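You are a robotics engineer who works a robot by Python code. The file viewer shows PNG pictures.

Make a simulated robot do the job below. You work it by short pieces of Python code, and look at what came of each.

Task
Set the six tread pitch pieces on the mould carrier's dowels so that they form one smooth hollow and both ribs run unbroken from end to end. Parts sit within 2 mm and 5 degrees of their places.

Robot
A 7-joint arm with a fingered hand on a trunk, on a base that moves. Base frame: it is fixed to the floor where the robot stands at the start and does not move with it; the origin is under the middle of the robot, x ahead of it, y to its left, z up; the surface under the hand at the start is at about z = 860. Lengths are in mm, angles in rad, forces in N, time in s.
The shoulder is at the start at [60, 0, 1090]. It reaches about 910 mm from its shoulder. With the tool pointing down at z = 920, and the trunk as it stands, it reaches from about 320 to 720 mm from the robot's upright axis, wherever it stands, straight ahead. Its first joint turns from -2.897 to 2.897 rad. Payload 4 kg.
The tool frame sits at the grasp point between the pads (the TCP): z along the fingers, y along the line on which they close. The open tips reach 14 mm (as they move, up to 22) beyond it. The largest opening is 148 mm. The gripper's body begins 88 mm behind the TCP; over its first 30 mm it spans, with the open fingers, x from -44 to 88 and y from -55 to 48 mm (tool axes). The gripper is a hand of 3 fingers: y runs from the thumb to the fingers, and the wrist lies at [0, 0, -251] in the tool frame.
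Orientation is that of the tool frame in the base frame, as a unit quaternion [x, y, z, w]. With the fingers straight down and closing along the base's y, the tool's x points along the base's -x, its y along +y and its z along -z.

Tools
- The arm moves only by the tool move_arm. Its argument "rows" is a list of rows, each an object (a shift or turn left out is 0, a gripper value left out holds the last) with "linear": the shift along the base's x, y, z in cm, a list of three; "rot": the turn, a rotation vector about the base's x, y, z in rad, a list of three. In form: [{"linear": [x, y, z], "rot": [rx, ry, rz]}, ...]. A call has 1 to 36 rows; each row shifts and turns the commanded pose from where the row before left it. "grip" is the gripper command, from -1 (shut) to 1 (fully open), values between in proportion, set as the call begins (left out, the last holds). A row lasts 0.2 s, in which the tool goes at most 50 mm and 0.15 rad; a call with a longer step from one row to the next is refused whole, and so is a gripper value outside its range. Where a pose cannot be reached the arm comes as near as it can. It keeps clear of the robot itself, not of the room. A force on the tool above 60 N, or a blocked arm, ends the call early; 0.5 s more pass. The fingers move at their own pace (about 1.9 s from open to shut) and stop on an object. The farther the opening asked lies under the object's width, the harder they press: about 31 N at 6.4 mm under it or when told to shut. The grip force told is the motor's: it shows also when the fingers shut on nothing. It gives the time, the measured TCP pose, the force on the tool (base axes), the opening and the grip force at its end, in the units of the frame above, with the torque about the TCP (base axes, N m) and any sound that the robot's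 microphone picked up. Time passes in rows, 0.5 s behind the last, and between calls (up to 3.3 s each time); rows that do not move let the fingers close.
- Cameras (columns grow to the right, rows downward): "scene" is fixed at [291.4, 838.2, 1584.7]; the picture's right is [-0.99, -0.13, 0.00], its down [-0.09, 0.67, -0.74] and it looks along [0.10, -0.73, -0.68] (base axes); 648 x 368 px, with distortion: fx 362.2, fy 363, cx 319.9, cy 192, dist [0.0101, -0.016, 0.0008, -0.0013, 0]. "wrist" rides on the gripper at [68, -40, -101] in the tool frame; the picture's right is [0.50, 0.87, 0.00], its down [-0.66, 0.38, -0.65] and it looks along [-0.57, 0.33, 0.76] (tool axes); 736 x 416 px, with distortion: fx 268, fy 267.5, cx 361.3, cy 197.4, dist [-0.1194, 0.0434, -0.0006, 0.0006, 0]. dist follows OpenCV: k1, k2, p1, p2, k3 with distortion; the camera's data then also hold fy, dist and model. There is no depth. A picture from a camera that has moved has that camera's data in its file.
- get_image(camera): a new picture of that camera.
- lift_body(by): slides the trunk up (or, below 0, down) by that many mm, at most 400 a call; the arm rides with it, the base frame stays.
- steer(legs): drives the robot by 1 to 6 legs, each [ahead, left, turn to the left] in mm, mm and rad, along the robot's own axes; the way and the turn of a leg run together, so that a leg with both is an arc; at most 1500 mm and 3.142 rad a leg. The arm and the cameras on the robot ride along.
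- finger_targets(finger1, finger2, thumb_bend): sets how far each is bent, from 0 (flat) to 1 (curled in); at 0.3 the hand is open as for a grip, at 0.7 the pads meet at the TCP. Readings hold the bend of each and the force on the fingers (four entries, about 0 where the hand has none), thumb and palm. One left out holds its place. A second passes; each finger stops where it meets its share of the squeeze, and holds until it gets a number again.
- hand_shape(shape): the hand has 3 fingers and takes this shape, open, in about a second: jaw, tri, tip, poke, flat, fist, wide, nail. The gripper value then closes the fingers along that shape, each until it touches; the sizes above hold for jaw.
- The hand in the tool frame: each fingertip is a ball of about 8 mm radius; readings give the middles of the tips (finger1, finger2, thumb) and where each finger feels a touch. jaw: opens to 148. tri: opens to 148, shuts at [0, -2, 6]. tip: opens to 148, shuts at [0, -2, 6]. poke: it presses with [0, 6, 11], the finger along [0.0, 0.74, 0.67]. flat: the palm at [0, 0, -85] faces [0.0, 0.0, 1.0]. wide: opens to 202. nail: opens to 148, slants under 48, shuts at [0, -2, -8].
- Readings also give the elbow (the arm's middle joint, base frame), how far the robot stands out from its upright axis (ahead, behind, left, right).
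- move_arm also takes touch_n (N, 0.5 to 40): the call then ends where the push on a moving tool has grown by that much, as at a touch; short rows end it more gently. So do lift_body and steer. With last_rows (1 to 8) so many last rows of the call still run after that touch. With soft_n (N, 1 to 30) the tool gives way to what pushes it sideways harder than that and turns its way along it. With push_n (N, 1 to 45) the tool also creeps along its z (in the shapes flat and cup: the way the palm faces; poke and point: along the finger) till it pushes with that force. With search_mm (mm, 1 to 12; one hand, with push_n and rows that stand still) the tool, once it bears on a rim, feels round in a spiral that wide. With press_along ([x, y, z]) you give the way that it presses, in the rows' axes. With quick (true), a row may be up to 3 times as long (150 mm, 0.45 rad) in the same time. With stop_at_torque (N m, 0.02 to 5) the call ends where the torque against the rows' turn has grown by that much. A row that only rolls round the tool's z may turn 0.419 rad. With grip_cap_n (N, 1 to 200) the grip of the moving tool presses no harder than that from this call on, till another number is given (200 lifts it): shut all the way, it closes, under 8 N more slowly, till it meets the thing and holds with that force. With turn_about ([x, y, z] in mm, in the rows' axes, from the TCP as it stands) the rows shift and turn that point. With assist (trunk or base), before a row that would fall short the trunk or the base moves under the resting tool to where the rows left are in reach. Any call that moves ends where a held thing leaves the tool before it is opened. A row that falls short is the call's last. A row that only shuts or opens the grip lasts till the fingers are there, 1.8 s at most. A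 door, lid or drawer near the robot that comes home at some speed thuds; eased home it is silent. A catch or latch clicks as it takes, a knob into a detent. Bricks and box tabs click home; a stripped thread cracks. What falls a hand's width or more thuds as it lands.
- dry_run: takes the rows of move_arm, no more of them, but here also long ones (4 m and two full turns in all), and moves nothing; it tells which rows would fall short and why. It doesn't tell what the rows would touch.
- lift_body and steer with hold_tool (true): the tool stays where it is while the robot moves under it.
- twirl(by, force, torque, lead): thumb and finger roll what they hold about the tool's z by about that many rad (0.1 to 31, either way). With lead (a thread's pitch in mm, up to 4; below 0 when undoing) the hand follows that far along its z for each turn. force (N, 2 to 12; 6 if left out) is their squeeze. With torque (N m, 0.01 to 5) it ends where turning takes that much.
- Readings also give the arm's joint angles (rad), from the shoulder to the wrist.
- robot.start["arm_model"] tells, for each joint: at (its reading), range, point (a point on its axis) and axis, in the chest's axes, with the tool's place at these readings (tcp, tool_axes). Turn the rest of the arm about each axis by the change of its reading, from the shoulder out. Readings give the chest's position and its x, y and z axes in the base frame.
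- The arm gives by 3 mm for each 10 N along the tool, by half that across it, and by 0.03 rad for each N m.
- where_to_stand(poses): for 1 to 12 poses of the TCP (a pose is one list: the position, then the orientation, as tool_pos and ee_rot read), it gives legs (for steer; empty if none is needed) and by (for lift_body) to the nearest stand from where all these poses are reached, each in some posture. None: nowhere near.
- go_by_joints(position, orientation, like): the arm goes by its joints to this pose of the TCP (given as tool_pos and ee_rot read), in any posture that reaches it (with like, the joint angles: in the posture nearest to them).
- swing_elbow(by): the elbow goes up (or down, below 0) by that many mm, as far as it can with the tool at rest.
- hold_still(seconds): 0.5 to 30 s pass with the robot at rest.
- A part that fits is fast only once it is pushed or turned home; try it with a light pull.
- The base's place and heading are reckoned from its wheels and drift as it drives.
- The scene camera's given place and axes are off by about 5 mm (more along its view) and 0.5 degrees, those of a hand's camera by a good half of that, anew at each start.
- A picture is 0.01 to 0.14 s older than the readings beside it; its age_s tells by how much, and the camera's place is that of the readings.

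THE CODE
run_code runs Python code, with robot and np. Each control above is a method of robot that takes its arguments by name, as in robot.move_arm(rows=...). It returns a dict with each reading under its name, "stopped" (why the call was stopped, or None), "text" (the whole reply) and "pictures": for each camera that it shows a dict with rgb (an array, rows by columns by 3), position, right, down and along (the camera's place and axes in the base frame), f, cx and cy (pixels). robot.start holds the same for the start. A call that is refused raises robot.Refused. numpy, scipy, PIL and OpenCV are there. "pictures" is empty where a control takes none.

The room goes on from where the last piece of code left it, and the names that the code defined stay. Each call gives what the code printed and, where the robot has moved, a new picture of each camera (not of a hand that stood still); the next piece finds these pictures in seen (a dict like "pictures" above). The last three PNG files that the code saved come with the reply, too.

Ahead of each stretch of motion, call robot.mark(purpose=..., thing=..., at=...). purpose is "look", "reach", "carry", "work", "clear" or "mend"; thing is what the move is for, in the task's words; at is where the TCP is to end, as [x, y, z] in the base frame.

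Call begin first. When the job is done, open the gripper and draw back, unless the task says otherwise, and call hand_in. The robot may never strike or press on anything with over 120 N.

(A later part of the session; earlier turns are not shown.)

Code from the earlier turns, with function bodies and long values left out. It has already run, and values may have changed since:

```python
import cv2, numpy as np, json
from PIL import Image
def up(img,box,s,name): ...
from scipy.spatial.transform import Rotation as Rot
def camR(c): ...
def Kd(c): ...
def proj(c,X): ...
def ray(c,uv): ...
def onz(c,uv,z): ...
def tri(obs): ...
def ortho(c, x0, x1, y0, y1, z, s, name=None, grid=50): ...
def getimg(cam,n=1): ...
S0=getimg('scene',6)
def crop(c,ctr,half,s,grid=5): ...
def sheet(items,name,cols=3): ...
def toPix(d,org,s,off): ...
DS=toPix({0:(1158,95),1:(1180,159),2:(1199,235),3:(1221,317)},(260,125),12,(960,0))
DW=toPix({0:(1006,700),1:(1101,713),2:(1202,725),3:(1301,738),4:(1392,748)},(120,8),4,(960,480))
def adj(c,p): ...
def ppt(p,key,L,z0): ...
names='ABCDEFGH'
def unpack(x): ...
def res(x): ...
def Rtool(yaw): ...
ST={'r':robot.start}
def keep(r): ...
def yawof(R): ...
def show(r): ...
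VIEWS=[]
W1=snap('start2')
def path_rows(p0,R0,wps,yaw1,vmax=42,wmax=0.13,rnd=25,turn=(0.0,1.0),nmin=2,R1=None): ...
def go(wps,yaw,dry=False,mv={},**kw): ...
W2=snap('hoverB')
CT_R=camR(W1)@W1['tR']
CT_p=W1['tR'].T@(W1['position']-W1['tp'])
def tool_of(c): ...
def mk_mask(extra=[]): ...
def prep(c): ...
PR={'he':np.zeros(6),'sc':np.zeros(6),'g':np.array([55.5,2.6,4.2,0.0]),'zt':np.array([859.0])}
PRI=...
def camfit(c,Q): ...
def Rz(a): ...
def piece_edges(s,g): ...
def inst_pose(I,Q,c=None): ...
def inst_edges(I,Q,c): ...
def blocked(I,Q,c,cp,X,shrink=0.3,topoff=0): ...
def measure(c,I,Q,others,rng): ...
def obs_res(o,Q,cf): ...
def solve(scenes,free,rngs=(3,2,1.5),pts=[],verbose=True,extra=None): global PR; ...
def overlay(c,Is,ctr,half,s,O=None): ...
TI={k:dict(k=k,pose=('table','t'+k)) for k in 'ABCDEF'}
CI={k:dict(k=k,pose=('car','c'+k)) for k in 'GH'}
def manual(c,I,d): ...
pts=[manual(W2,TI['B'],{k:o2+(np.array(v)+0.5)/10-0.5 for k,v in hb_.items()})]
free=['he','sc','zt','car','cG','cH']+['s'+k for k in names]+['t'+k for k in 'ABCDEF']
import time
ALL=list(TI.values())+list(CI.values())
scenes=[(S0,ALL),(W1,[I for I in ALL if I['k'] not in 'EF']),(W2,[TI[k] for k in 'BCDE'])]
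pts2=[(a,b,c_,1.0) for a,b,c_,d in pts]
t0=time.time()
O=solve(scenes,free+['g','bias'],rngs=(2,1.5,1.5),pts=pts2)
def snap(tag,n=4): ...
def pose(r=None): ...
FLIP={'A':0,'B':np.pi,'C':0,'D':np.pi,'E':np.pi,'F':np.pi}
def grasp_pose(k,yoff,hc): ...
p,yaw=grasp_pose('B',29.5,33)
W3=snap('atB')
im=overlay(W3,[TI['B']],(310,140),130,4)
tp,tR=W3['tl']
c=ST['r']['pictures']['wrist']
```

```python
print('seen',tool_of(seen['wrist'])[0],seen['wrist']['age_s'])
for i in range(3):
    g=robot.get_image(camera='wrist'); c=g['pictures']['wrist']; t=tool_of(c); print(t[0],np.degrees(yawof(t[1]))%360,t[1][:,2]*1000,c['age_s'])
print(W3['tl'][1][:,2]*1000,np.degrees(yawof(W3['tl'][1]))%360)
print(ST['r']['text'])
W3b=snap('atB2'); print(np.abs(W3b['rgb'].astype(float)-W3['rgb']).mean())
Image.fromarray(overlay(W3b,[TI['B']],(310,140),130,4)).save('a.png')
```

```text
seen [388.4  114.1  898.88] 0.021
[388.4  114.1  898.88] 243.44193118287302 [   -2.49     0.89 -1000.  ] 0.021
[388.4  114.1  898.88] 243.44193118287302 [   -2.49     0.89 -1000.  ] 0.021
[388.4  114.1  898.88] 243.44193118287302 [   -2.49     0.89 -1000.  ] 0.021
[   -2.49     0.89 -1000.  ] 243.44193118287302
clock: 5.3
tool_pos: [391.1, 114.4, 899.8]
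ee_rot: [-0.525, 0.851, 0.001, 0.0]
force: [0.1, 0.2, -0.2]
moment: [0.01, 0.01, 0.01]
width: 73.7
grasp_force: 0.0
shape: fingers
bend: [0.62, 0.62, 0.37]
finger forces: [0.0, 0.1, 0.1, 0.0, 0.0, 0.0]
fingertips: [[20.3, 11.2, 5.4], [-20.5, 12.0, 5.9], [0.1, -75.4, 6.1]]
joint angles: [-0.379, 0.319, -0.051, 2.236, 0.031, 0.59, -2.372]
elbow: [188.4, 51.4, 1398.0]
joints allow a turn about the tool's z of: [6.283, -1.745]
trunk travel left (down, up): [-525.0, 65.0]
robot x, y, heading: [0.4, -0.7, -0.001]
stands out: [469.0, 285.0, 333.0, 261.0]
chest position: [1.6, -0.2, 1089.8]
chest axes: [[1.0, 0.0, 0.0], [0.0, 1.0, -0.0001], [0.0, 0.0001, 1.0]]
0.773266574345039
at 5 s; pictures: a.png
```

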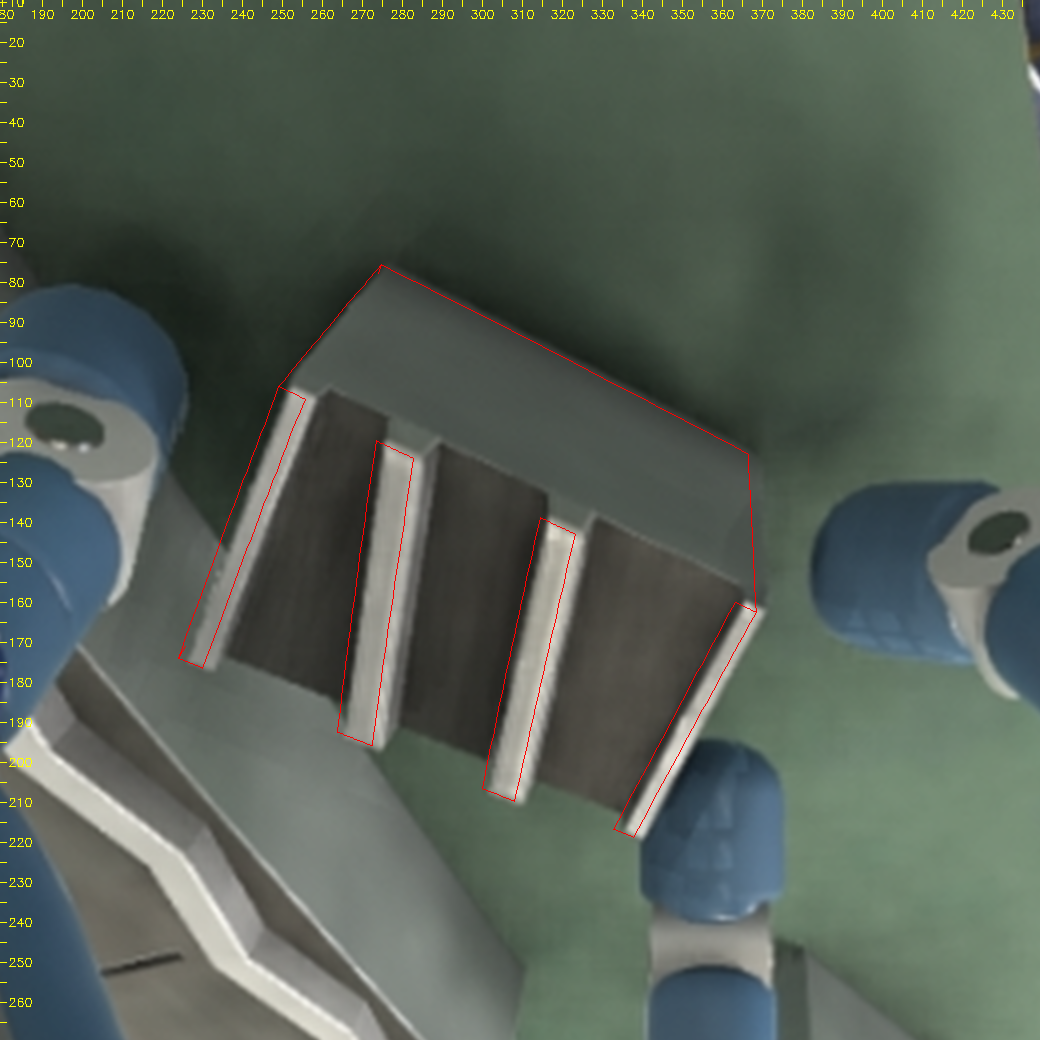

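```python
r=keep(robot.finger_targets(finger1=0.68,finger2=0.68,thumb_bend=0.45)); show(r); print(r['text'])
W4=snap('gripB')
Image.fromarray(overlay(W4,[TI['B']],(310,140),130,4)).save('a.png'); print(W4['tl'][0])
```

```text
stop None | t 6.4 pos [390.9 114.5 899.7] yaw 243.34 z-axis [   -1.1     1.7 -1000. ] F [-0.4, 0.1, -0.1] M [0.02, 0.04, -0.01]
  bend [0.67, 0.66, 0.45] ff [10.6, 10.7, 0.1, 0.0, 21.3, 0.1] tips [[11.4, 9.0, 7.0], [-11.1, 8.9, 6.5], [-0.7, -56.8, 4.9]] gf 21.1
  q [-0.379, 0.318, -0.051, 2.236, 0.031, 0.59, -2.374] elbow [188.4, 51.4, 1398.0] chest [1.7, -0.2, 1089.8]
clock: 6.4
tool_pos: [390.9, 114.5, 899.7]
ee_rot: [-0.525, 0.851, 0.001, 0.0]
force: [-0.4, 0.1, -0.1]
mean force: [0.36, -0.36, 0.46]
moment: [0.02, 0.04, -0.01]
width: 51.8
grasp_force: 21.1
shape: fingers
bend: [0.67, 0.66, 0.45]
finger forces: [10.6, 10.7, 0.1, 0.0, 21.3, 0.1]
fingertips: [[11.4, 9.0, 7.0], [-11.1, 8.9, 6.5], [-0.7, -56.8, 4.9]]
touch: [[10.8, 4.2, 6.2], [-11.2, 4.3, 5.8], [0.3, -51.9, 4.8]]
joint angles: [-0.379, 0.318, -0.051, 2.236, 0.031, 0.59, -2.374]
elbow: [188.4, 51.4, 1398.0]
trunk travel left (down, up): [-525.0, 65.0]
robot x, y, heading: [0.4, -0.7, -0.001]
stands out: [469.0, 285.0, 333.0, 261.0]
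chest position: [1.7, -0.2, 1089.8]
chest axes: [[1.0, 0.0, -0.0001], [0.0, 1.0, -0.0001], [0.0001, 0.0001, 1.0]]
[388.25 114.14 898.72]
at 6 s; pictures: scene, wrist, a.png
```

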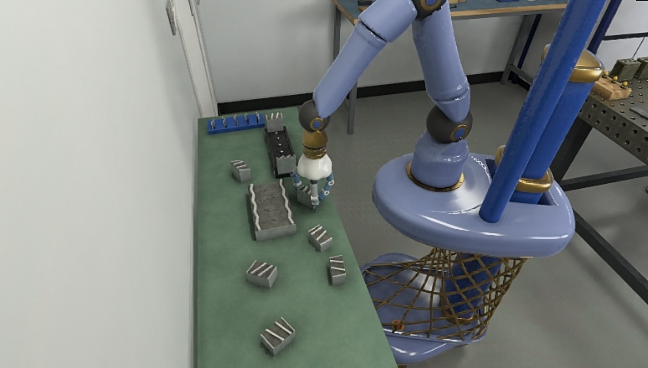

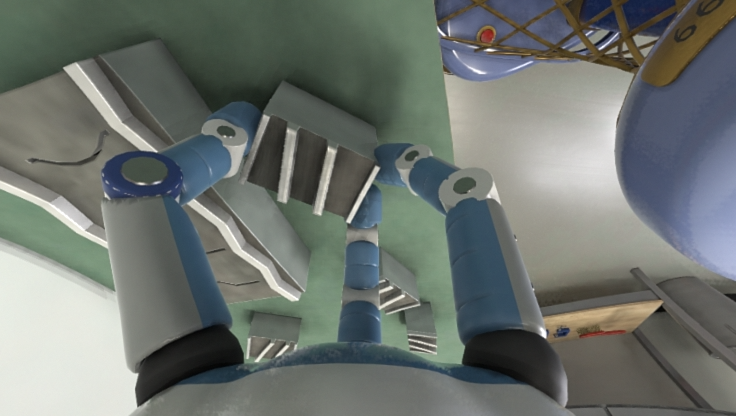

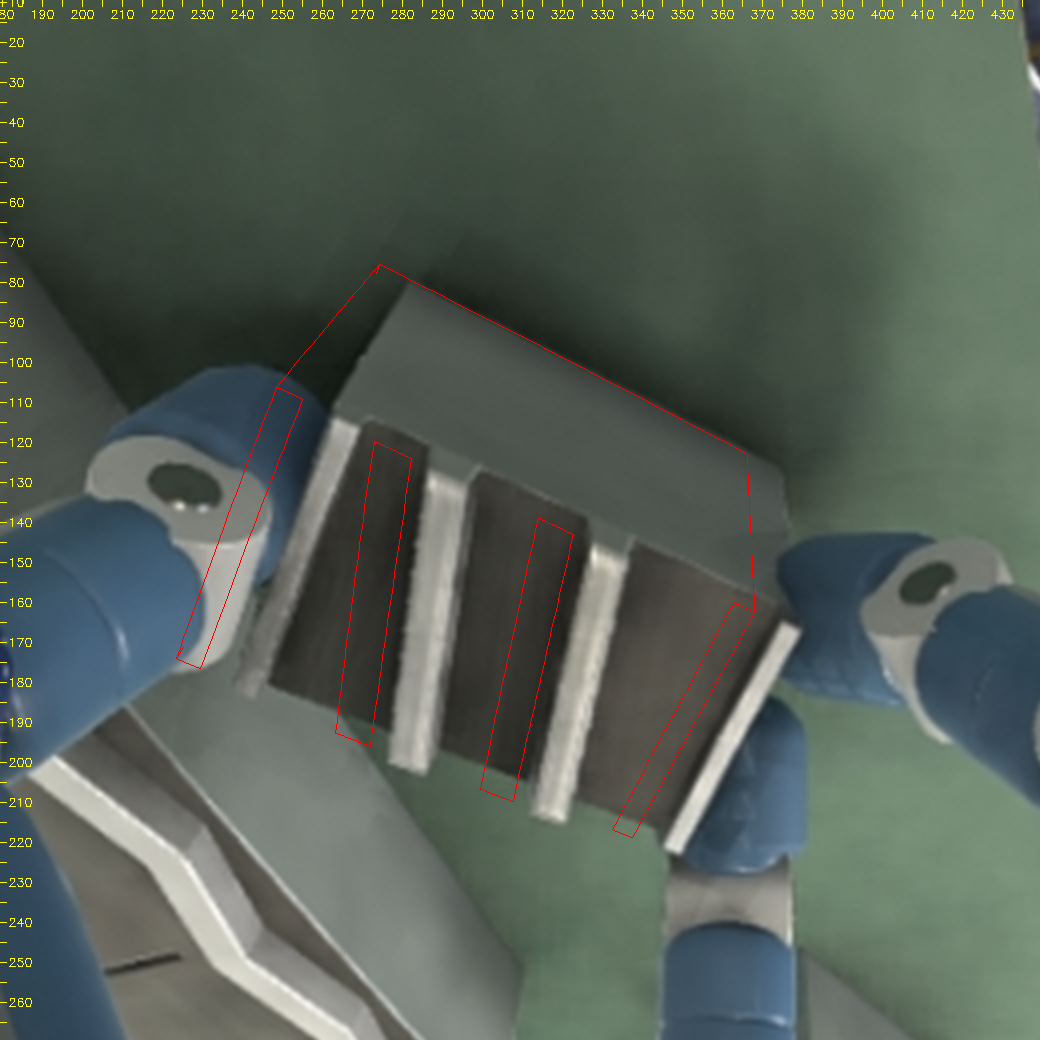

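```python
def addview(c,sp=0.9,sr=0.0015):
    k='v'+c['tag']; PR[k]=np.zeros(6); PRI[k]=(np.zeros(6),np.array([sp]*3+[sr]*3)); return k
vk=[addview(c) for c in (W1,W2,W3)]
PRI['g']=(np.array([56,2.6,4.2,1.5]),np.array([0.15,1,1,1]))
W4['tag']='atB'   # same arm pose as W3
PR['hB']=np.array([0,-24.,40.4,0,0,0]); PRI['hB']=(PR['hB'].copy(),np.array([3,3,3,.05,.05,.05]))
HB=dict(k='B',pose=('hand','hB'),flip=np.pi)
def pnp_init(c,I,d,key):
    solve([],[key],rngs=(1,),pts=[manual(c,I,d)],verbose=False)
o4=np.array([180,10]); pnp_init(W4,HB,{k:o4+(np.array(v)+0.5)/4-0.5 for k,v in {'r0a':(346,422),'r0b':(246,692),'r1a':(447,481),'r1b':(408,770),'r2a':(608,551),'r2b':(549,818),'r3a':(792,626),'r3b':(673,850),'b0a':(415,282),'b3a':(782,470)}.items()},'hB')
solve([(W3,[TI['B']])],['vatB'],rngs=(4,2),verbose=False)
scenes=[(S0,ALL),(W1,[I for I in ALL if I['k'] not in 'EF']),(W2,[TI[k] for k in 'BCDE']),(W3,[TI[k] for k in 'BCDE']),(W4,[HB])]
t0=time.time(); O=solve(scenes,free+['g','bias','hB']+vk,rngs=(2.5,1.5),pts=pts2); print(time.time()-t0)
sheet([overlay(W3,ALL,(300,145),90,4,O),overlay(W4,[HB],(310,150),90,4,O)],'a.png',2)
```

```text
rms px {('S', 'A'): (35, 0.21), ('S', 'B'): (27, 0.17), ('S', 'C'): (40, 0.1), ('S', 'D'): (44, 0.16), ('S', 'E'): (58, 0.1), ('S', 'F'): (66, 0.17), ('S', 'G'): (20, 0.14), ('S', 'H'): (23, 0.13), ('start2', 'A'): (79, 0.13), ('start2', 'B'): (82, 0.09), ('start2', 'C'): (77, 0.17), ('start2', 'D'): (80, 0.07), ('start2', 'G'): (54, 0.11), ('start2', 'H'): (75, 0.14), ('hoverB', 'B'): (122, 0.15), ('hoverB', 'C'): (52, 0.16), ('hoverB', 'D'): (92, 0.16), ('hoverB', 'E'): (91, 0.15), ('atB', 'B'): (88, 0.15), ('atB', 'C'): (78, 0.19), ('atB', 'D'): (68, 0.24), ('atB', 'E'): (44, 0.17)}
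he [ 2.2667 -0.2556 -2.0236 -0.0052  0.002  -0.0003] +- [1.08  1.127 1.625 0.002 0.002 0.004]
sc [-2.6594 -0.5696  1.8576  0.0051  0.006  -0.0048] +- [3.233 2.4   2.801 0.002 0.003 0.004]
zt [857.07] +- [1.614]
car [ 537.9447 -120.3977    1.939   871.9579] +- [1.963 3.645 0.004 1.975]
cG [118.555   0.      0.   ] +- [3.58 0.01 0.  ]
cH [-118.5535   -0.       -0.    ] +- [3.58 0.01 0.  ]
sA [ 35.21  37.2   49.84 -17.08  -6.32   4.93  13.76] +- [0.604 0.901 0.913 0.724 0.76  0.64  0.653]
sB [ 30.23  40.77  50.82 -15.    -7.17   3.21  10.26] +- [0.292 0.388 0.49  0.089 0.086 0.088 0.117]
sC [ 35.29  31.42  29.15 -16.67 -13.43   0.55   9.85] +- [0.45  0.308 0.311 0.325 0.443 0.298 0.37 ]
sD [ 29.67  39.34  32.81  -5.52 -17.09  16.39   2.13] +- [0.253 0.363 0.337 0.456 0.454 0.498 0.472]
sE [ 42.88  31.8   40.95  -0.07 -15.7   17.06   2.66] +- [0.767 0.296 0.509 0.334 0.447 0.412 0.44 ]
sF [ 40.87  28.89  29.41 -17.63  -9.83   1.4   13.48] +- [1.155 1.685 1.879 0.779 0.785 0.788 0.793]
sG [ 17.9   52.86  59.75  -6.29 -17.09  13.89   3.16] +- [0.563 1.255 1.044 0.716 0.818 0.708 0.736]
sH [18.99 60.31 52.1  -3.35 -9.9  15.69  7.27] +- [0.937 1.046 0.529 0.813 0.528 0.455 0.436]
tA [632.8556  14.3886   0.7766] +- [1.389 1.537 0.013]
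tB [415.6646 101.1221   1.1104] +- [1.079 1.055 0.005]
tC [360.0791 243.2949   0.738 ] +- [1.177 1.108 0.006]
tD [308.0111 336.3061   0.2309] +- [1.361 1.215 0.007]
tE [478.8156 369.0971   1.3454] +- [1.452 1.314 0.007]
tF [412.4892 507.2753  -0.6718] +- [1.854 1.552 0.016]
g [55.66  2.81  4.16  1.83] +- [0.121 0.061 0.051 0.101]
bias [0.24 0.29] +- [0.028 0.035]
hB [ -0.6278 -26.1488  41.0327   0.0266  -0.0141   0.0107] +- [1.069 1.125 1.624 0.008 0.006 0.006]
vstart2 [-0.27    0.162   1.8542  0.0006  0.0012  0.0003] +- [0.828 0.83  0.702 0.001 0.001 0.001]
vhoverB [-0.4121 -0.1649 -0.3309  0.0003  0.0001  0.0008] +- [0.621 0.617 0.569 0.001 0.001 0.001]
vatB [ 0.5722  0.0573 -1.2613  0.0006 -0.0006 -0.0011] +- [0.622 0.62  0.596 0.001 0.001 0.001]
23.86080813407898
at 6 s; pictures: a.png
```

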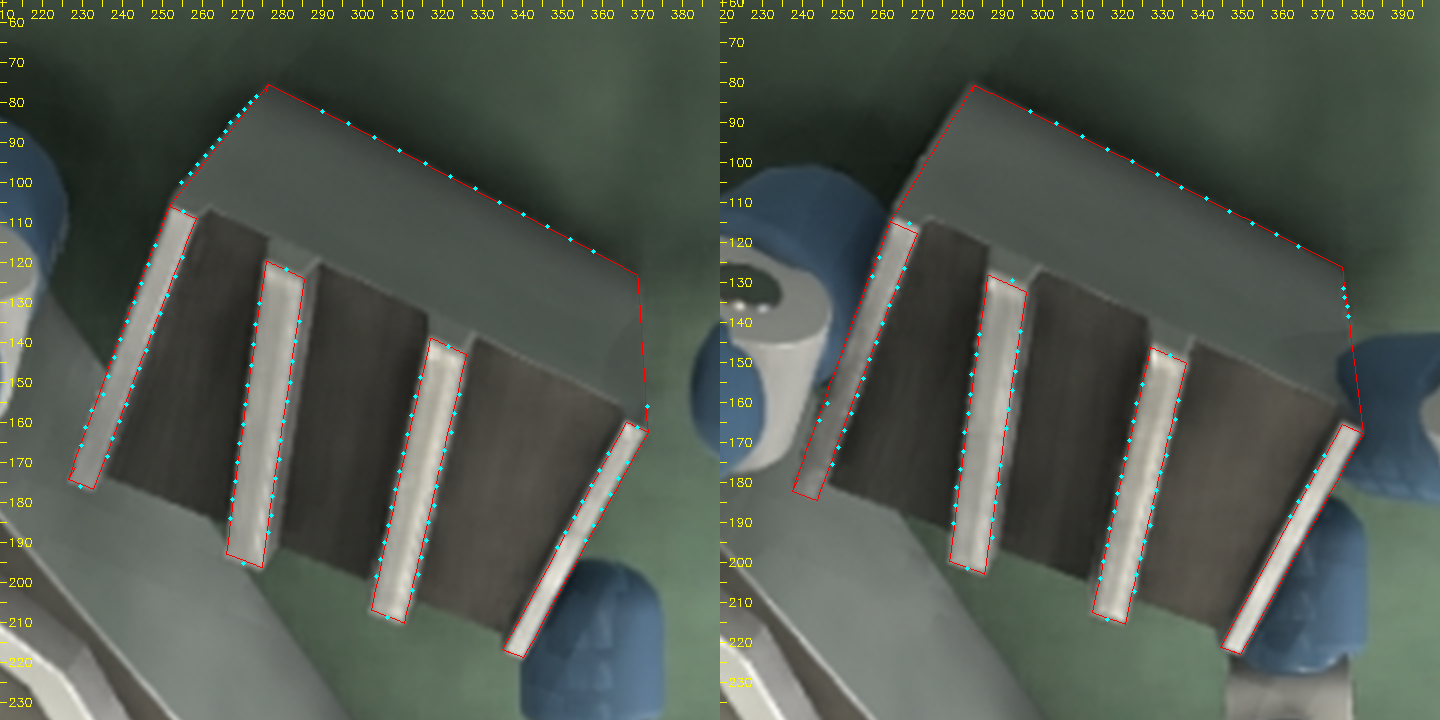

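```python
def toolfit(c,Q):
    if 'tl' not in c: c['tl']=tool_of(c)
    tp,tR=c['tl']; key='v'+c.get('tag','')
    if key in Q: v=Q[key]; tp=tp+v[:3]; tR=Rot.from_rotvec(v[3:]).as_matrix()@tR
    return tp,tR
def camfit(c,Q):
    if c['kind']=='s': return adj(c,Q['sc'])
    c2=dict(c); tp,tR=toolfit(c,Q); h=Q['he']
    R=(CT_R@Rot.from_rotvec(h[3:]).as_matrix().T)@tR.T
    c2['position']=tp+tR@(CT_p+h[:3]); c2['right'],c2['down'],c2['along']=R
    return c2
def inst_pose(I,Q,c=None):
    kind,key=I['pose']
    if kind=='table': t=Q[key]; return np.array([t[0],t[1],Q['zt'][0]]),Rz(t[2])
    if kind=='car':
        C=Q['car']; R=Rz(C[2]); t=Q[key]
        return np.array([C[0],C[1],C[3]])+R@np.array([t[0],t[1],0]),R@Rz(t[2])
    if kind=='hand':
        tp,tR=toolfit(c,Q); t=Q[key]
        return tp+tR@t[:3],tR@np.diag([1.,-1,-1])@Rot.from_rotvec(t[3:]).as_matrix()@Rz(I.get('flip',0))
def carpt(u,v=0,h=0):
    C=PR['car']; return np.array([C[0],C[1],C[3]])+Rz(C[2])@np.array([u,v,h],float)
def tool_for(hk,u,v,h):
    t=PR[hk]; Rin=np.diag([1.,-1,-1])@Rot.from_rotvec(t[3:]).as_matrix()
    R=Rz(PR['car'][2])@Rin.T
    return carpt(u,v,h)-R@t[:3],R
SLOT={'B':-93,'E':-57,'C':-18,'F':21,'D':57,'A':90}
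ph,Rh=tool_for('hB',SLOT['B']+12,0,26); p0,_=pose()
mid=tool_for('hB',10,0,0)[0]; mid[2]=992
wps=[np.r_[p0[:2],990],mid,ph]; print(wps)
go(wps,yawof(Rh),dry=True,R1=Rh,turn=(0.08,0.85),rnd=45)
robot.mark(purpose='carry',thing='first tread pitch piece',at=[float(a) for a in tool_for('hB',SLOT['B'],0,0)[0]])
r=go(wps,yawof(Rh),R1=Rh,turn=(0.08,0.85),rnd=45,wmax=0.14)
W5=snap('hov0'); print(W5['tl'][0],ph)
Image.fromarray(overlay(W5,[HB,CI['H']],(330,150),180,3)).save('a.png')
```

```text
[array([388.25, 114.14, 990.  ]), array([ 557.39, -101.18,  992.  ]), array([ 590.14, -186.08,  939.66])]
26 every row is in reach
fingertips at the last pose, as now bent (base frame): [[597.0, -173.0, 932.0], [605.0, -194.0, 932.0], [540.0, -206.0, 933.0]]
stop None | t 11.6 pos [ 592.  -186.6  938.2] yaw 110.52 z-axis [  22.6   -6.  -999.7] F [-0.5, 0.3, -2.0] M [0.07, -0.06, 0.06]
  bend [0.67, 0.67, 0.45] ff [11.0, 11.0, 0.0, 0.0, 22.1, 0.0] tips [[9.6, 8.7, 5.5], [-9.5, 8.7, 6.5], [-0.6, -57.0, 5.6]] gf 22.1
  q [0.031, 0.81, -0.52, 1.316, 0.421, 1.1, -0.956] elbow [324.1, -27.1, 1300.7] chest [1.9, -0.3, 1090.1]
[ 592.24 -187.72  937.25] [ 590.14 -186.08  939.66]
at 12 s; pictures: scene, wrist, a.png
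```

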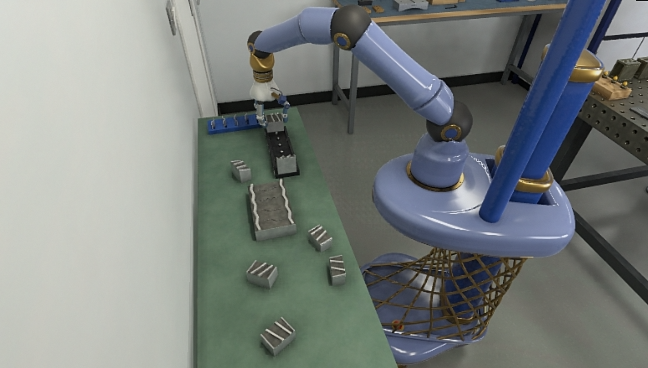

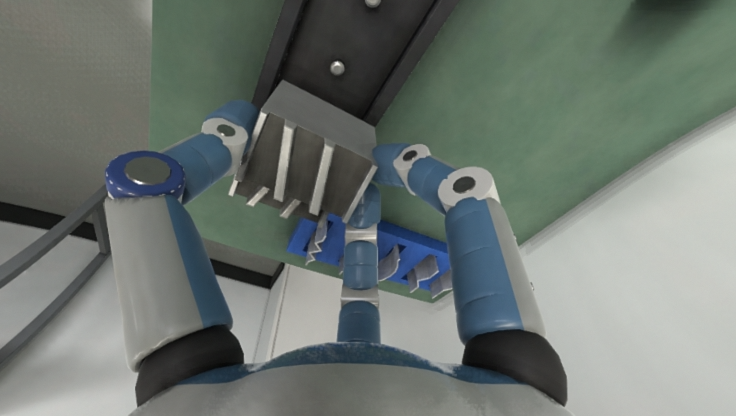

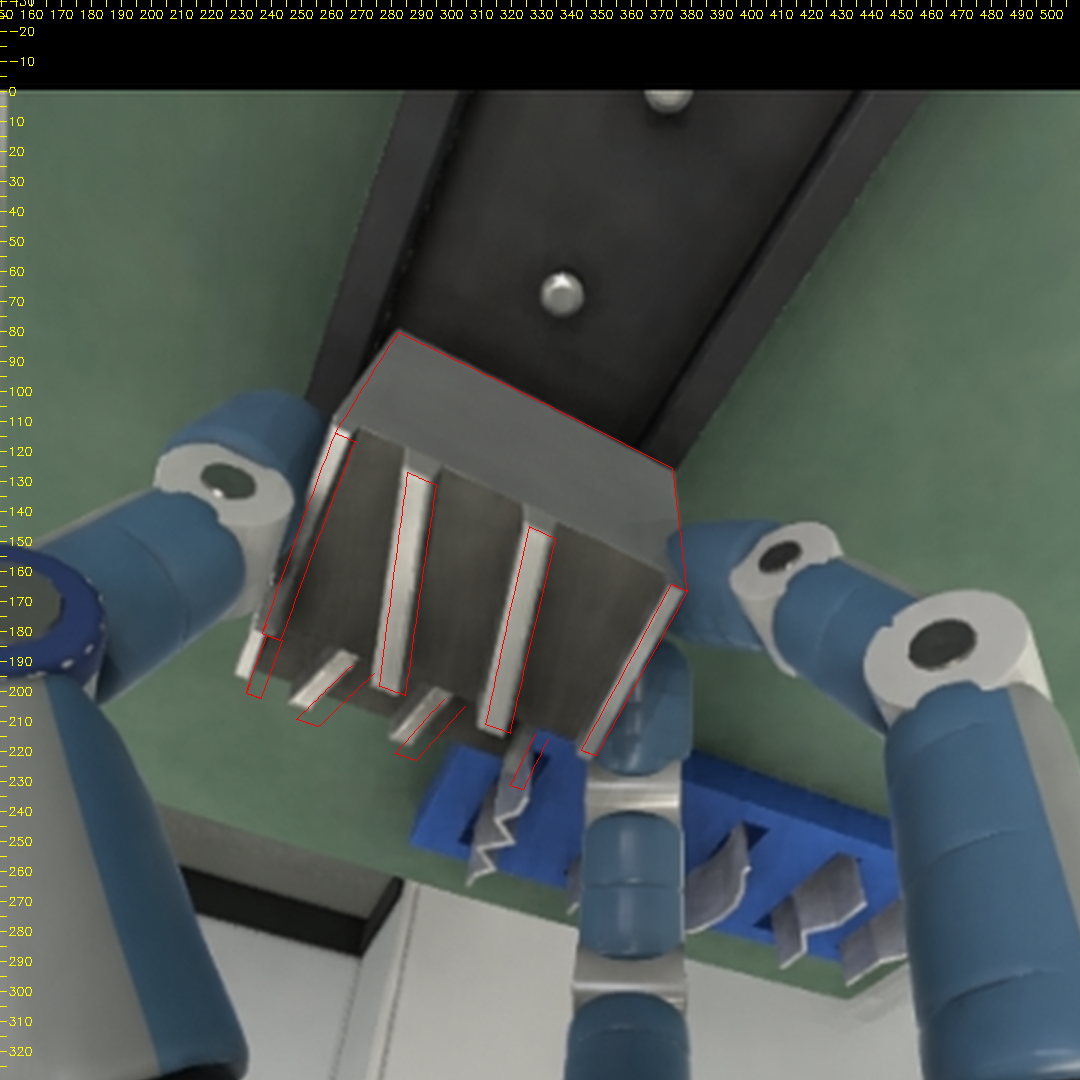

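```python
def bright(c,gain=2.2):
    c2=dict(c); c2['rgb']=np.clip((c['rgb']/255.)**0.75*255*1.5,0,255).astype(np.uint8); return c2
a,o=crop(bright(W5),(355,70),105,7); print(o); Image.fromarray(a[200:1200]).save('a.png')
sheet([crop(W5,(337,68),20,16)[0],crop(W5,(280,205),53,6)[0][:636,:636].repeat(1,0).copy() if False else cv2.resize(crop(W5,(275,200),53,6)[0],(640,640))],'b.png',2)
b,o=crop(bright(W1),(185,65),100,7); print(o); Image.fromarray(b[350:1050]).save('c.png')
```

```text
(250, -35)
(85, -35)
at 12 s; pictures: a.png, b.png, c.png
```

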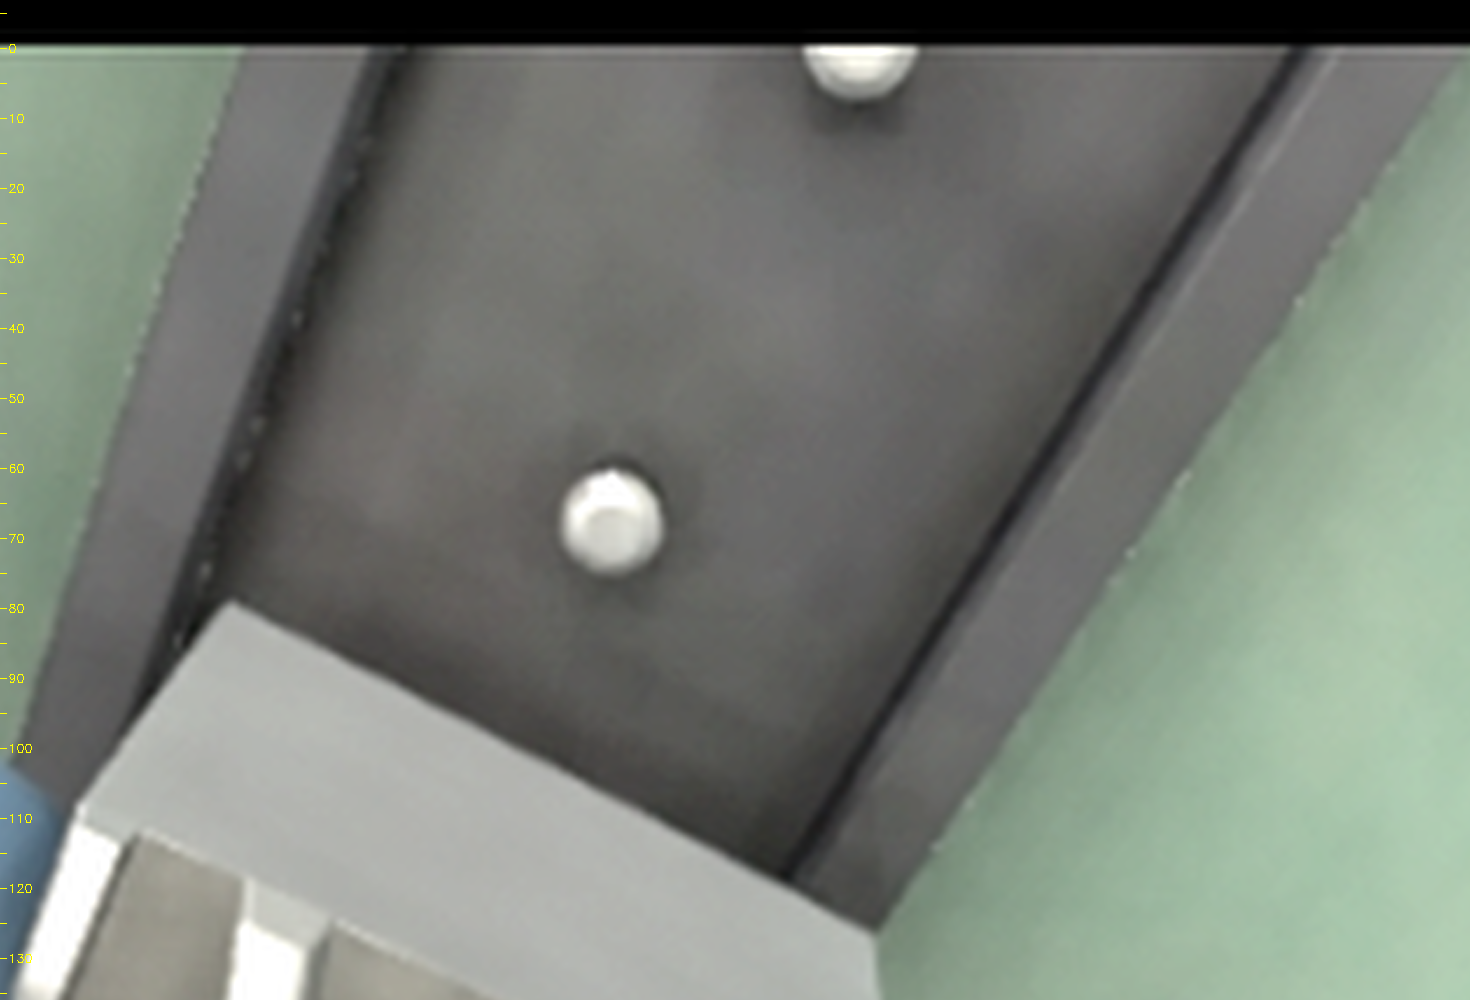

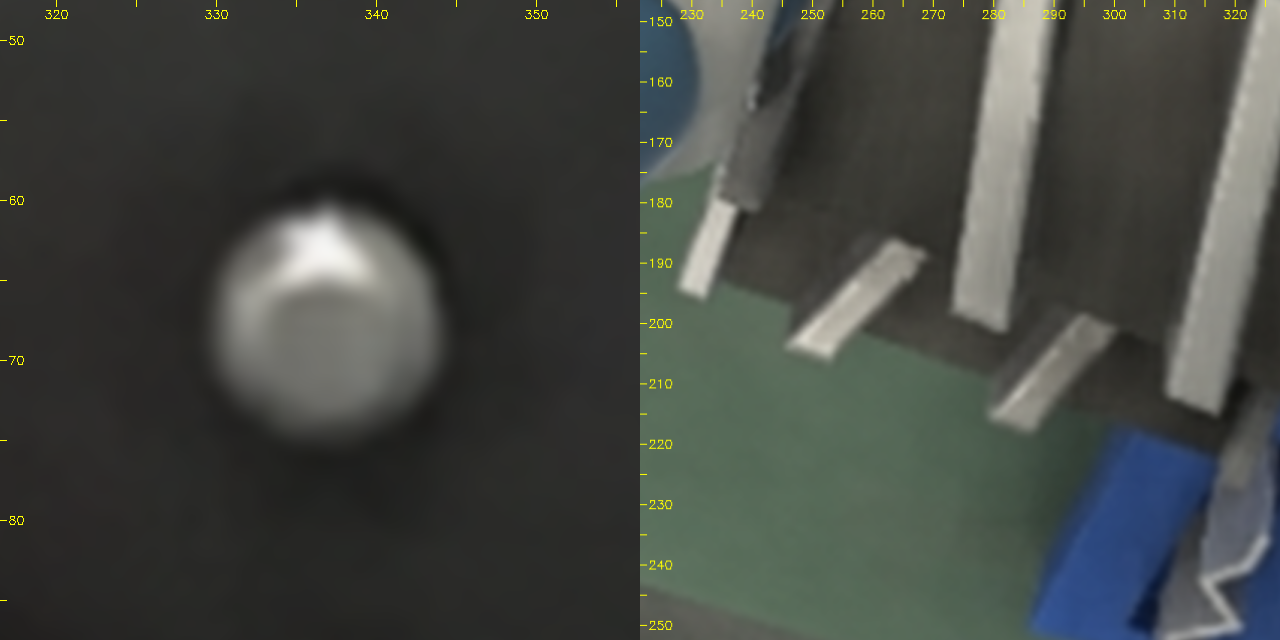

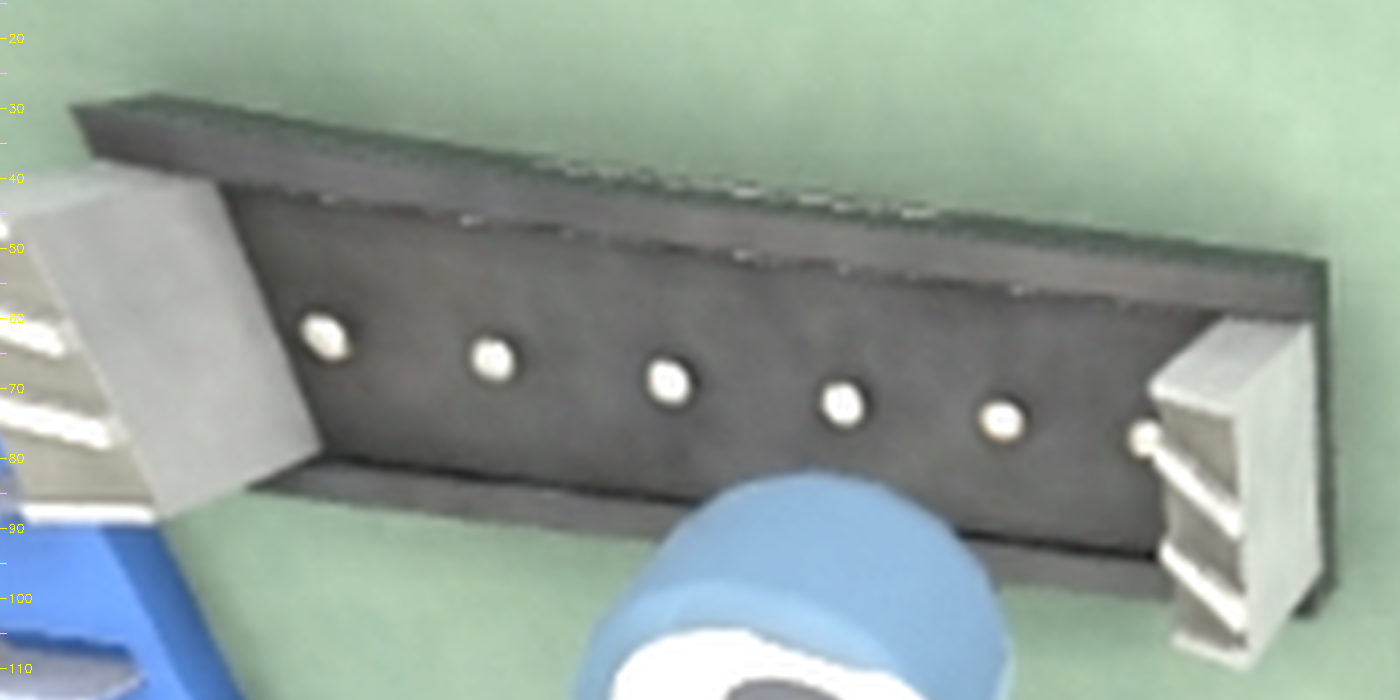

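```python
def tocar(X):
    C=PR['car']; return (np.asarray(X)-np.array([C[0],C[1],C[3]]))@Rz(C[2])
vk.append(addview(W5))
cf=camfit(W5,PR)
pa=lambda x,y:(250+(x+0.5)/7-0.5,-35+(y+200+0.5)/7-0.5)
for nm,q in dict(Lout=[(243,50),(15,755)],Ltop=[(368,50),(130,715)],Ldots=[(367,145),(180,640)],Rdark=[(1290,50),(778,872)],Rdark2=[(1312,50),(795,878)],Rtop=[(1342,50),(840,850)],Rout=[(1465,60),(880,925)]).items():
    print(nm,tocar(onz(cf,[pa(*p) for p in q],PR['car'][3]+5)).ravel())
print('dowel',tocar(onz(cf,[(336.9,67.7),(372.9,-0.7)],PR['car'][3]+2)))
cf=camfit(W1,PR); pb=lambda x,y:(85+(x+0.5)/7-0.5,-35+(y+350+0.5)/7-0.5)
for nm,q in dict(far=[(250,490),(1170,598)],nearin=[(330,198),(1020,290)],nearout=[(72,107),(1325,270)]).items():
    print(nm,tocar(onz(cf,[pb(*p) for p in q],PR['car'][3]+5)).ravel())
print(tocar(onz(cf,list(DW.values()),PR['car'][3]+2)))
print(tocar(onz(camfit(S0,PR),list(DS.values()),PR['car'][3]+2)))
```

```text
Lout [-36.99  41.12   5.   -97.16  40.97   5.  ]
Ltop [-32.76  33.16   5.   -88.83  32.85   5.  ]
Ldots [-38.4   30.92   5.   -80.42  31.04   5.  ]
Rdark [ -0.01 -24.8    5.   -74.94 -24.49   5.  ]
Rdark2 [  0.82 -26.19   5.   -74.71 -26.15   5.  ]
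Rtop [  1.94 -28.08   5.   -70.3  -28.37   5.  ]
Rout [  6.12 -36.27   5.   -74.98 -35.5    5.  ]
dowel [[-55.13   2.61   2.  ]
 [-15.31   1.93   2.  ]]
far [-126.29  -38.02    5.     92.46  -37.71    5.  ]
nearin [-81.69  28.9    5.    65.21  28.52   5.  ]
nearout [-126.54   37.75    5.    131.94   40.48    5.  ]
[[-96.46  -1.14   2.  ]
 [-59.96  -1.21   2.  ]
 [-20.01  -1.01   2.  ]
 [ 19.46  -1.54   2.  ]
 [ 55.98  -1.29   2.  ]
 [ 88.87  -1.7    2.  ]]
[[-95.71   0.75   2.  ]
 [-61.77   1.81   2.  ]
 [-23.56   1.07   2.  ]
 [ 15.93   0.71   2.  ]]
at 12 s; pictures: none, as the robot has not moved
```

```python
PR['rl']=np.array([38.3,5.0]); PRI['rl']=(PR['rl'].copy(),np.array([1.5,2.0]))
PR['dw']=np.array([-94.,-58,-18.5,21,57,90.5]); PRI['dw']=(PR['dw'].copy(),np.ones(6)*5)
def car_edges(Q):
    vo,hr=Q['rl']; hb=Q['zt'][0]-Q['car'][3]; E=[]
    for sg in(-1,1):
        for h in (hr,hb): E.append(((-122,sg*vo,h),(122,sg*vo,h)))
    return np.array(E,float)
def car_vis(ids,X,cf,Q):
    C=Q['car']; v=(Rz(C[2]).T@(cf['position']-np.array([C[0],C[1],C[3]])))[1]
    sg=np.where(ids<2,-1,1); out=sg*v>Q['rl'][0]
    return np.where(ids%2==0,~out,out&(cf['kind']=='w'))
PR['c0']=np.zeros(3)
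CAR=dict(k='car',pose=('car','c0'),fn=car_edges,vis=car_vis,thr=8)
def dowel_pt(c,i,uv,sg,h=2.0):
    def fn(Q):
        C=Q['car']; return np.array([C[0],C[1],C[3]])+Rz(C[2])@np.array([Q['dw'][i],0,h])
    return (c,fn,np.array(uv),sg)
dpts=[dowel_pt(W1,i,uv,0.3) for i,uv in DW.items()]+[dowel_pt(S0,i,uv,0.5) for i,uv in DS.items()]+[dowel_pt(W5,1,(336.9,67.7),0.2),dowel_pt(W5,2,(372.9,-0.7),0.6)]
PR['hB0']=PR['hB'].copy(); PRI['hB0']=PRI['hB']; HB0=dict(k='B',pose=('hand','hB0'),flip=np.pi)
ob=lambda x,y:np.array([222+((x-640)*636/640+0.5)/6-0.5,147+(y*636/640+0.5)/6-0.5])
hp=[manual(W5,CI['H'],{'r3a':ob(692,294),'r2a':ob(810,353),'r1a':ob(1010,425)})]
TOUCH={'hB':-23.9,'hB0':-23.9}
def touch_extra(Q):
    r=[]
    for k,y in TOUCH.items():
        t=Q[k]; R=np.diag([1.,-1,-1])@Rot.from_rotvec(t[3:]).as_matrix(); r.append(((t[:3]+R[:,2]*(t[2]-6))[1]-y)/0.5)
    r.append(Q['cG'][0]+Q['cH'][0])
    return np.array(r)
solve([(W5,[HB])],['hB'],rngs=(3,1.5),verbose=False)
fr=free+['g','bias','hB','hB0','rl','dw']+vk
scenes=[(S0,ALL+[CAR]),(W1,[I for I in ALL if I['k'] not in 'EF']+[CAR]),(W2,[TI[k] for k in 'BCDE']),(W3,[TI[k] for k in 'BCDE']),(W4,[HB0]),(W5,[HB])]
solve(scenes,fr,rngs=(1.5,),pts=pts2+dpts+hp,extra=touch_extra,verbose=False)
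scenes[-1]=(W5,[HB,CI['H'],CAR])
t0=time.time(); O=solve(scenes,fr,rngs=(2.5,1.5),pts=pts2+dpts+hp,extra=touch_extra); print(time.time()-t0)
def rel(c,I):
    p,R=inst_pose(I,PR,c); Rr=Rz(PR['car'][2]).T@R@Rz(-I.get('flip',0)); return tocar(p),np.degrees(Rot.from_matrix(Rr).as_rotvec())
print('held piece in carrier frame',rel(W5,HB))
for c,fn,uv,sg in dpts: print(proj(camfit(c,PR),fn(PR))-uv,end=' ')
sheet([overlay(W5,[HB,CI['H'],CAR],(340,120),120,5,O)],'a.png',1)
```

```text
rms px {('S', 'A'): (35, 0.22), ('S', 'B'): (29, 0.16), ('S', 'C'): (40, 0.09), ('S', 'D'): (44, 0.16), ('S', 'E'): (58, 0.1), ('S', 'F'): (66, 0.17), ('S', 'G'): (20, 0.26), ('S', 'H'): (19, 0.16), ('S', 'car'): (11, 0.12), ('start2', 'A'): (79, 0.14), ('start2', 'B'): (82, 0.09), ('start2', 'C'): (77, 0.15), ('start2', 'D'): (80, 0.07), ('start2', 'G'): (55, 0.14), ('start2', 'H'): (77, 0.19), ('start2', 'car'): (50, 0.18), ('hoverB', 'B'): (122, 0.15), ('hoverB', 'C'): (52, 0.15), ('hoverB', 'D'): (92, 0.17), ('hoverB', 'E'): (91, 0.14), ('atB', 'B'): (101, 0.14), ('atB', 'C'): (79, 0.17), ('atB', 'D'): (68, 0.25), ('atB', 'E'): (44, 0.18), ('hov0', 'B'): (98, 0.14), ('hov0', 'H'): (39, 0.58)}
he [ 1.6332  1.3757 -1.2842 -0.0054  0.002   0.0003] +- [0.642 0.39  1.416 0.002 0.002 0.003]
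sc [-2.7904 -0.5012  0.0125  0.0047  0.0058 -0.0056] +- [2.872 2.253 2.686 0.002 0.003 0.003]
zt [857.16] +- [1.463]
car [ 536.6041 -118.5424    1.9362  873.8962] +- [0.725 0.845 0.003 1.62 ]
cG [118.1291   0.0005   0.    ] +- [0.621 0.01  0.   ]
cH [-118.0806   -0.0002   -0.    ] +- [0.625 0.01  0.   ]
sA [ 35.16  37.1   49.69 -17.03  -6.31   4.92  13.73] +- [0.596 0.88  0.893 0.729 0.768 0.641 0.656]
sB [ 30.23  40.56  50.42 -14.93  -7.13   3.18  10.2 ] +- [0.283 0.342 0.424 0.081 0.079 0.076 0.109]
sC [ 35.27  31.15  28.89 -16.67 -13.39   0.52   9.82] +- [0.445 0.286 0.298 0.319 0.433 0.293 0.364]
sD [ 29.62  39.07  32.56  -5.51 -17.05  16.34   2.11] +- [0.251 0.352 0.33  0.455 0.454 0.498 0.472]
sE [ 42.95  31.6   40.66  -0.04 -15.64  17.04   2.67] +- [0.769 0.294 0.511 0.328 0.446 0.405 0.438]
sF [ 40.78  28.75  29.32 -17.58  -9.79   1.42  13.45] +- [1.154 1.68  1.877 0.771 0.777 0.781 0.786]
sG [ 18.35  50.32  57.7   -6.2  -16.94  13.9    3.24] +- [0.553 1.05  0.861 0.72  0.823 0.71  0.729]
sH [20.52 58.3  51.36 -3.87 -9.36 15.27  7.63] +- [0.772 0.828 0.494 0.271 0.333 0.196 0.314]
tA [631.2608  15.6699   0.7762] +- [0.853 0.773 0.012]
tB [414.7974 102.3428   1.1104] +- [0.663 0.585 0.004]
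tC [359.4039 244.2706   0.7374] +- [0.924 0.791 0.005]
tD [307.5247 337.154    0.2293] +- [1.133 0.979 0.006]
tE [477.9355 369.635    1.3443] +- [1.216 0.966 0.007]
tF [411.869  507.7448  -0.6728] +- [1.582 1.342 0.016]
g [55.63  2.89  4.12  1.83] +- [0.114 0.055 0.045 0.098]
bias [0.23 0.29] +- [0.027 0.035]
hB [ -0.3633 -25.0313  39.7291   0.0123  -0.0084   0.0028] +- [0.667 0.349 1.402 0.004 0.005 0.005]
hB0 [ -0.3618 -24.6252  39.6511   0.0401  -0.0179   0.0098] +- [0.67  0.353 1.402 0.004 0.006 0.005]
rl [38.31  3.65] +- [0.336 1.022]
dw [-94.52 -57.84 -18.74  20.49  56.72  89.44] +- [0.735 0.615 0.626 0.708 0.724 0.742]
vstart2 [-1.3368  0.2137  1.6082 -0.0004  0.0024  0.0001] +- [0.645 0.67  0.633 0.001 0.001 0.001]
vhoverB [-0.1306 -0.0618 -0.2161  0.0008  0.      0.0008] +- [0.541 0.592 0.525 0.001 0.001 0.001]
vatB [ 1.088   0.2896 -1.0358  0.0012 -0.0005 -0.001 ] +- [0.544 0.597 0.549 0.001 0.001 0.001]
vhov0 [ 0.4722 -0.4249 -0.1    -0.0001 -0.0003 -0.    ] +- [0.763 0.822 0.681 0.001 0.001 0.001]
34.855039834976196
held piece in carrier frame (array([-85.76,  -3.4 ,  22.97]), array([-0.59,  0.22, -0.18]))
[ 0.07 -0.29] [ 0.36 -0.25] [ 0.04 -0.1 ] [ 0.01 -0.39] [ 0.02 -0.18] [ 0.05 -0.39] [-0.18 -0.23] [-0.38  0.28] [-0.14  0.44] [-0.06  0.43] [0.18 0.15] [-0.86 -0.35]
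at 12 s; pictures: a.png
```

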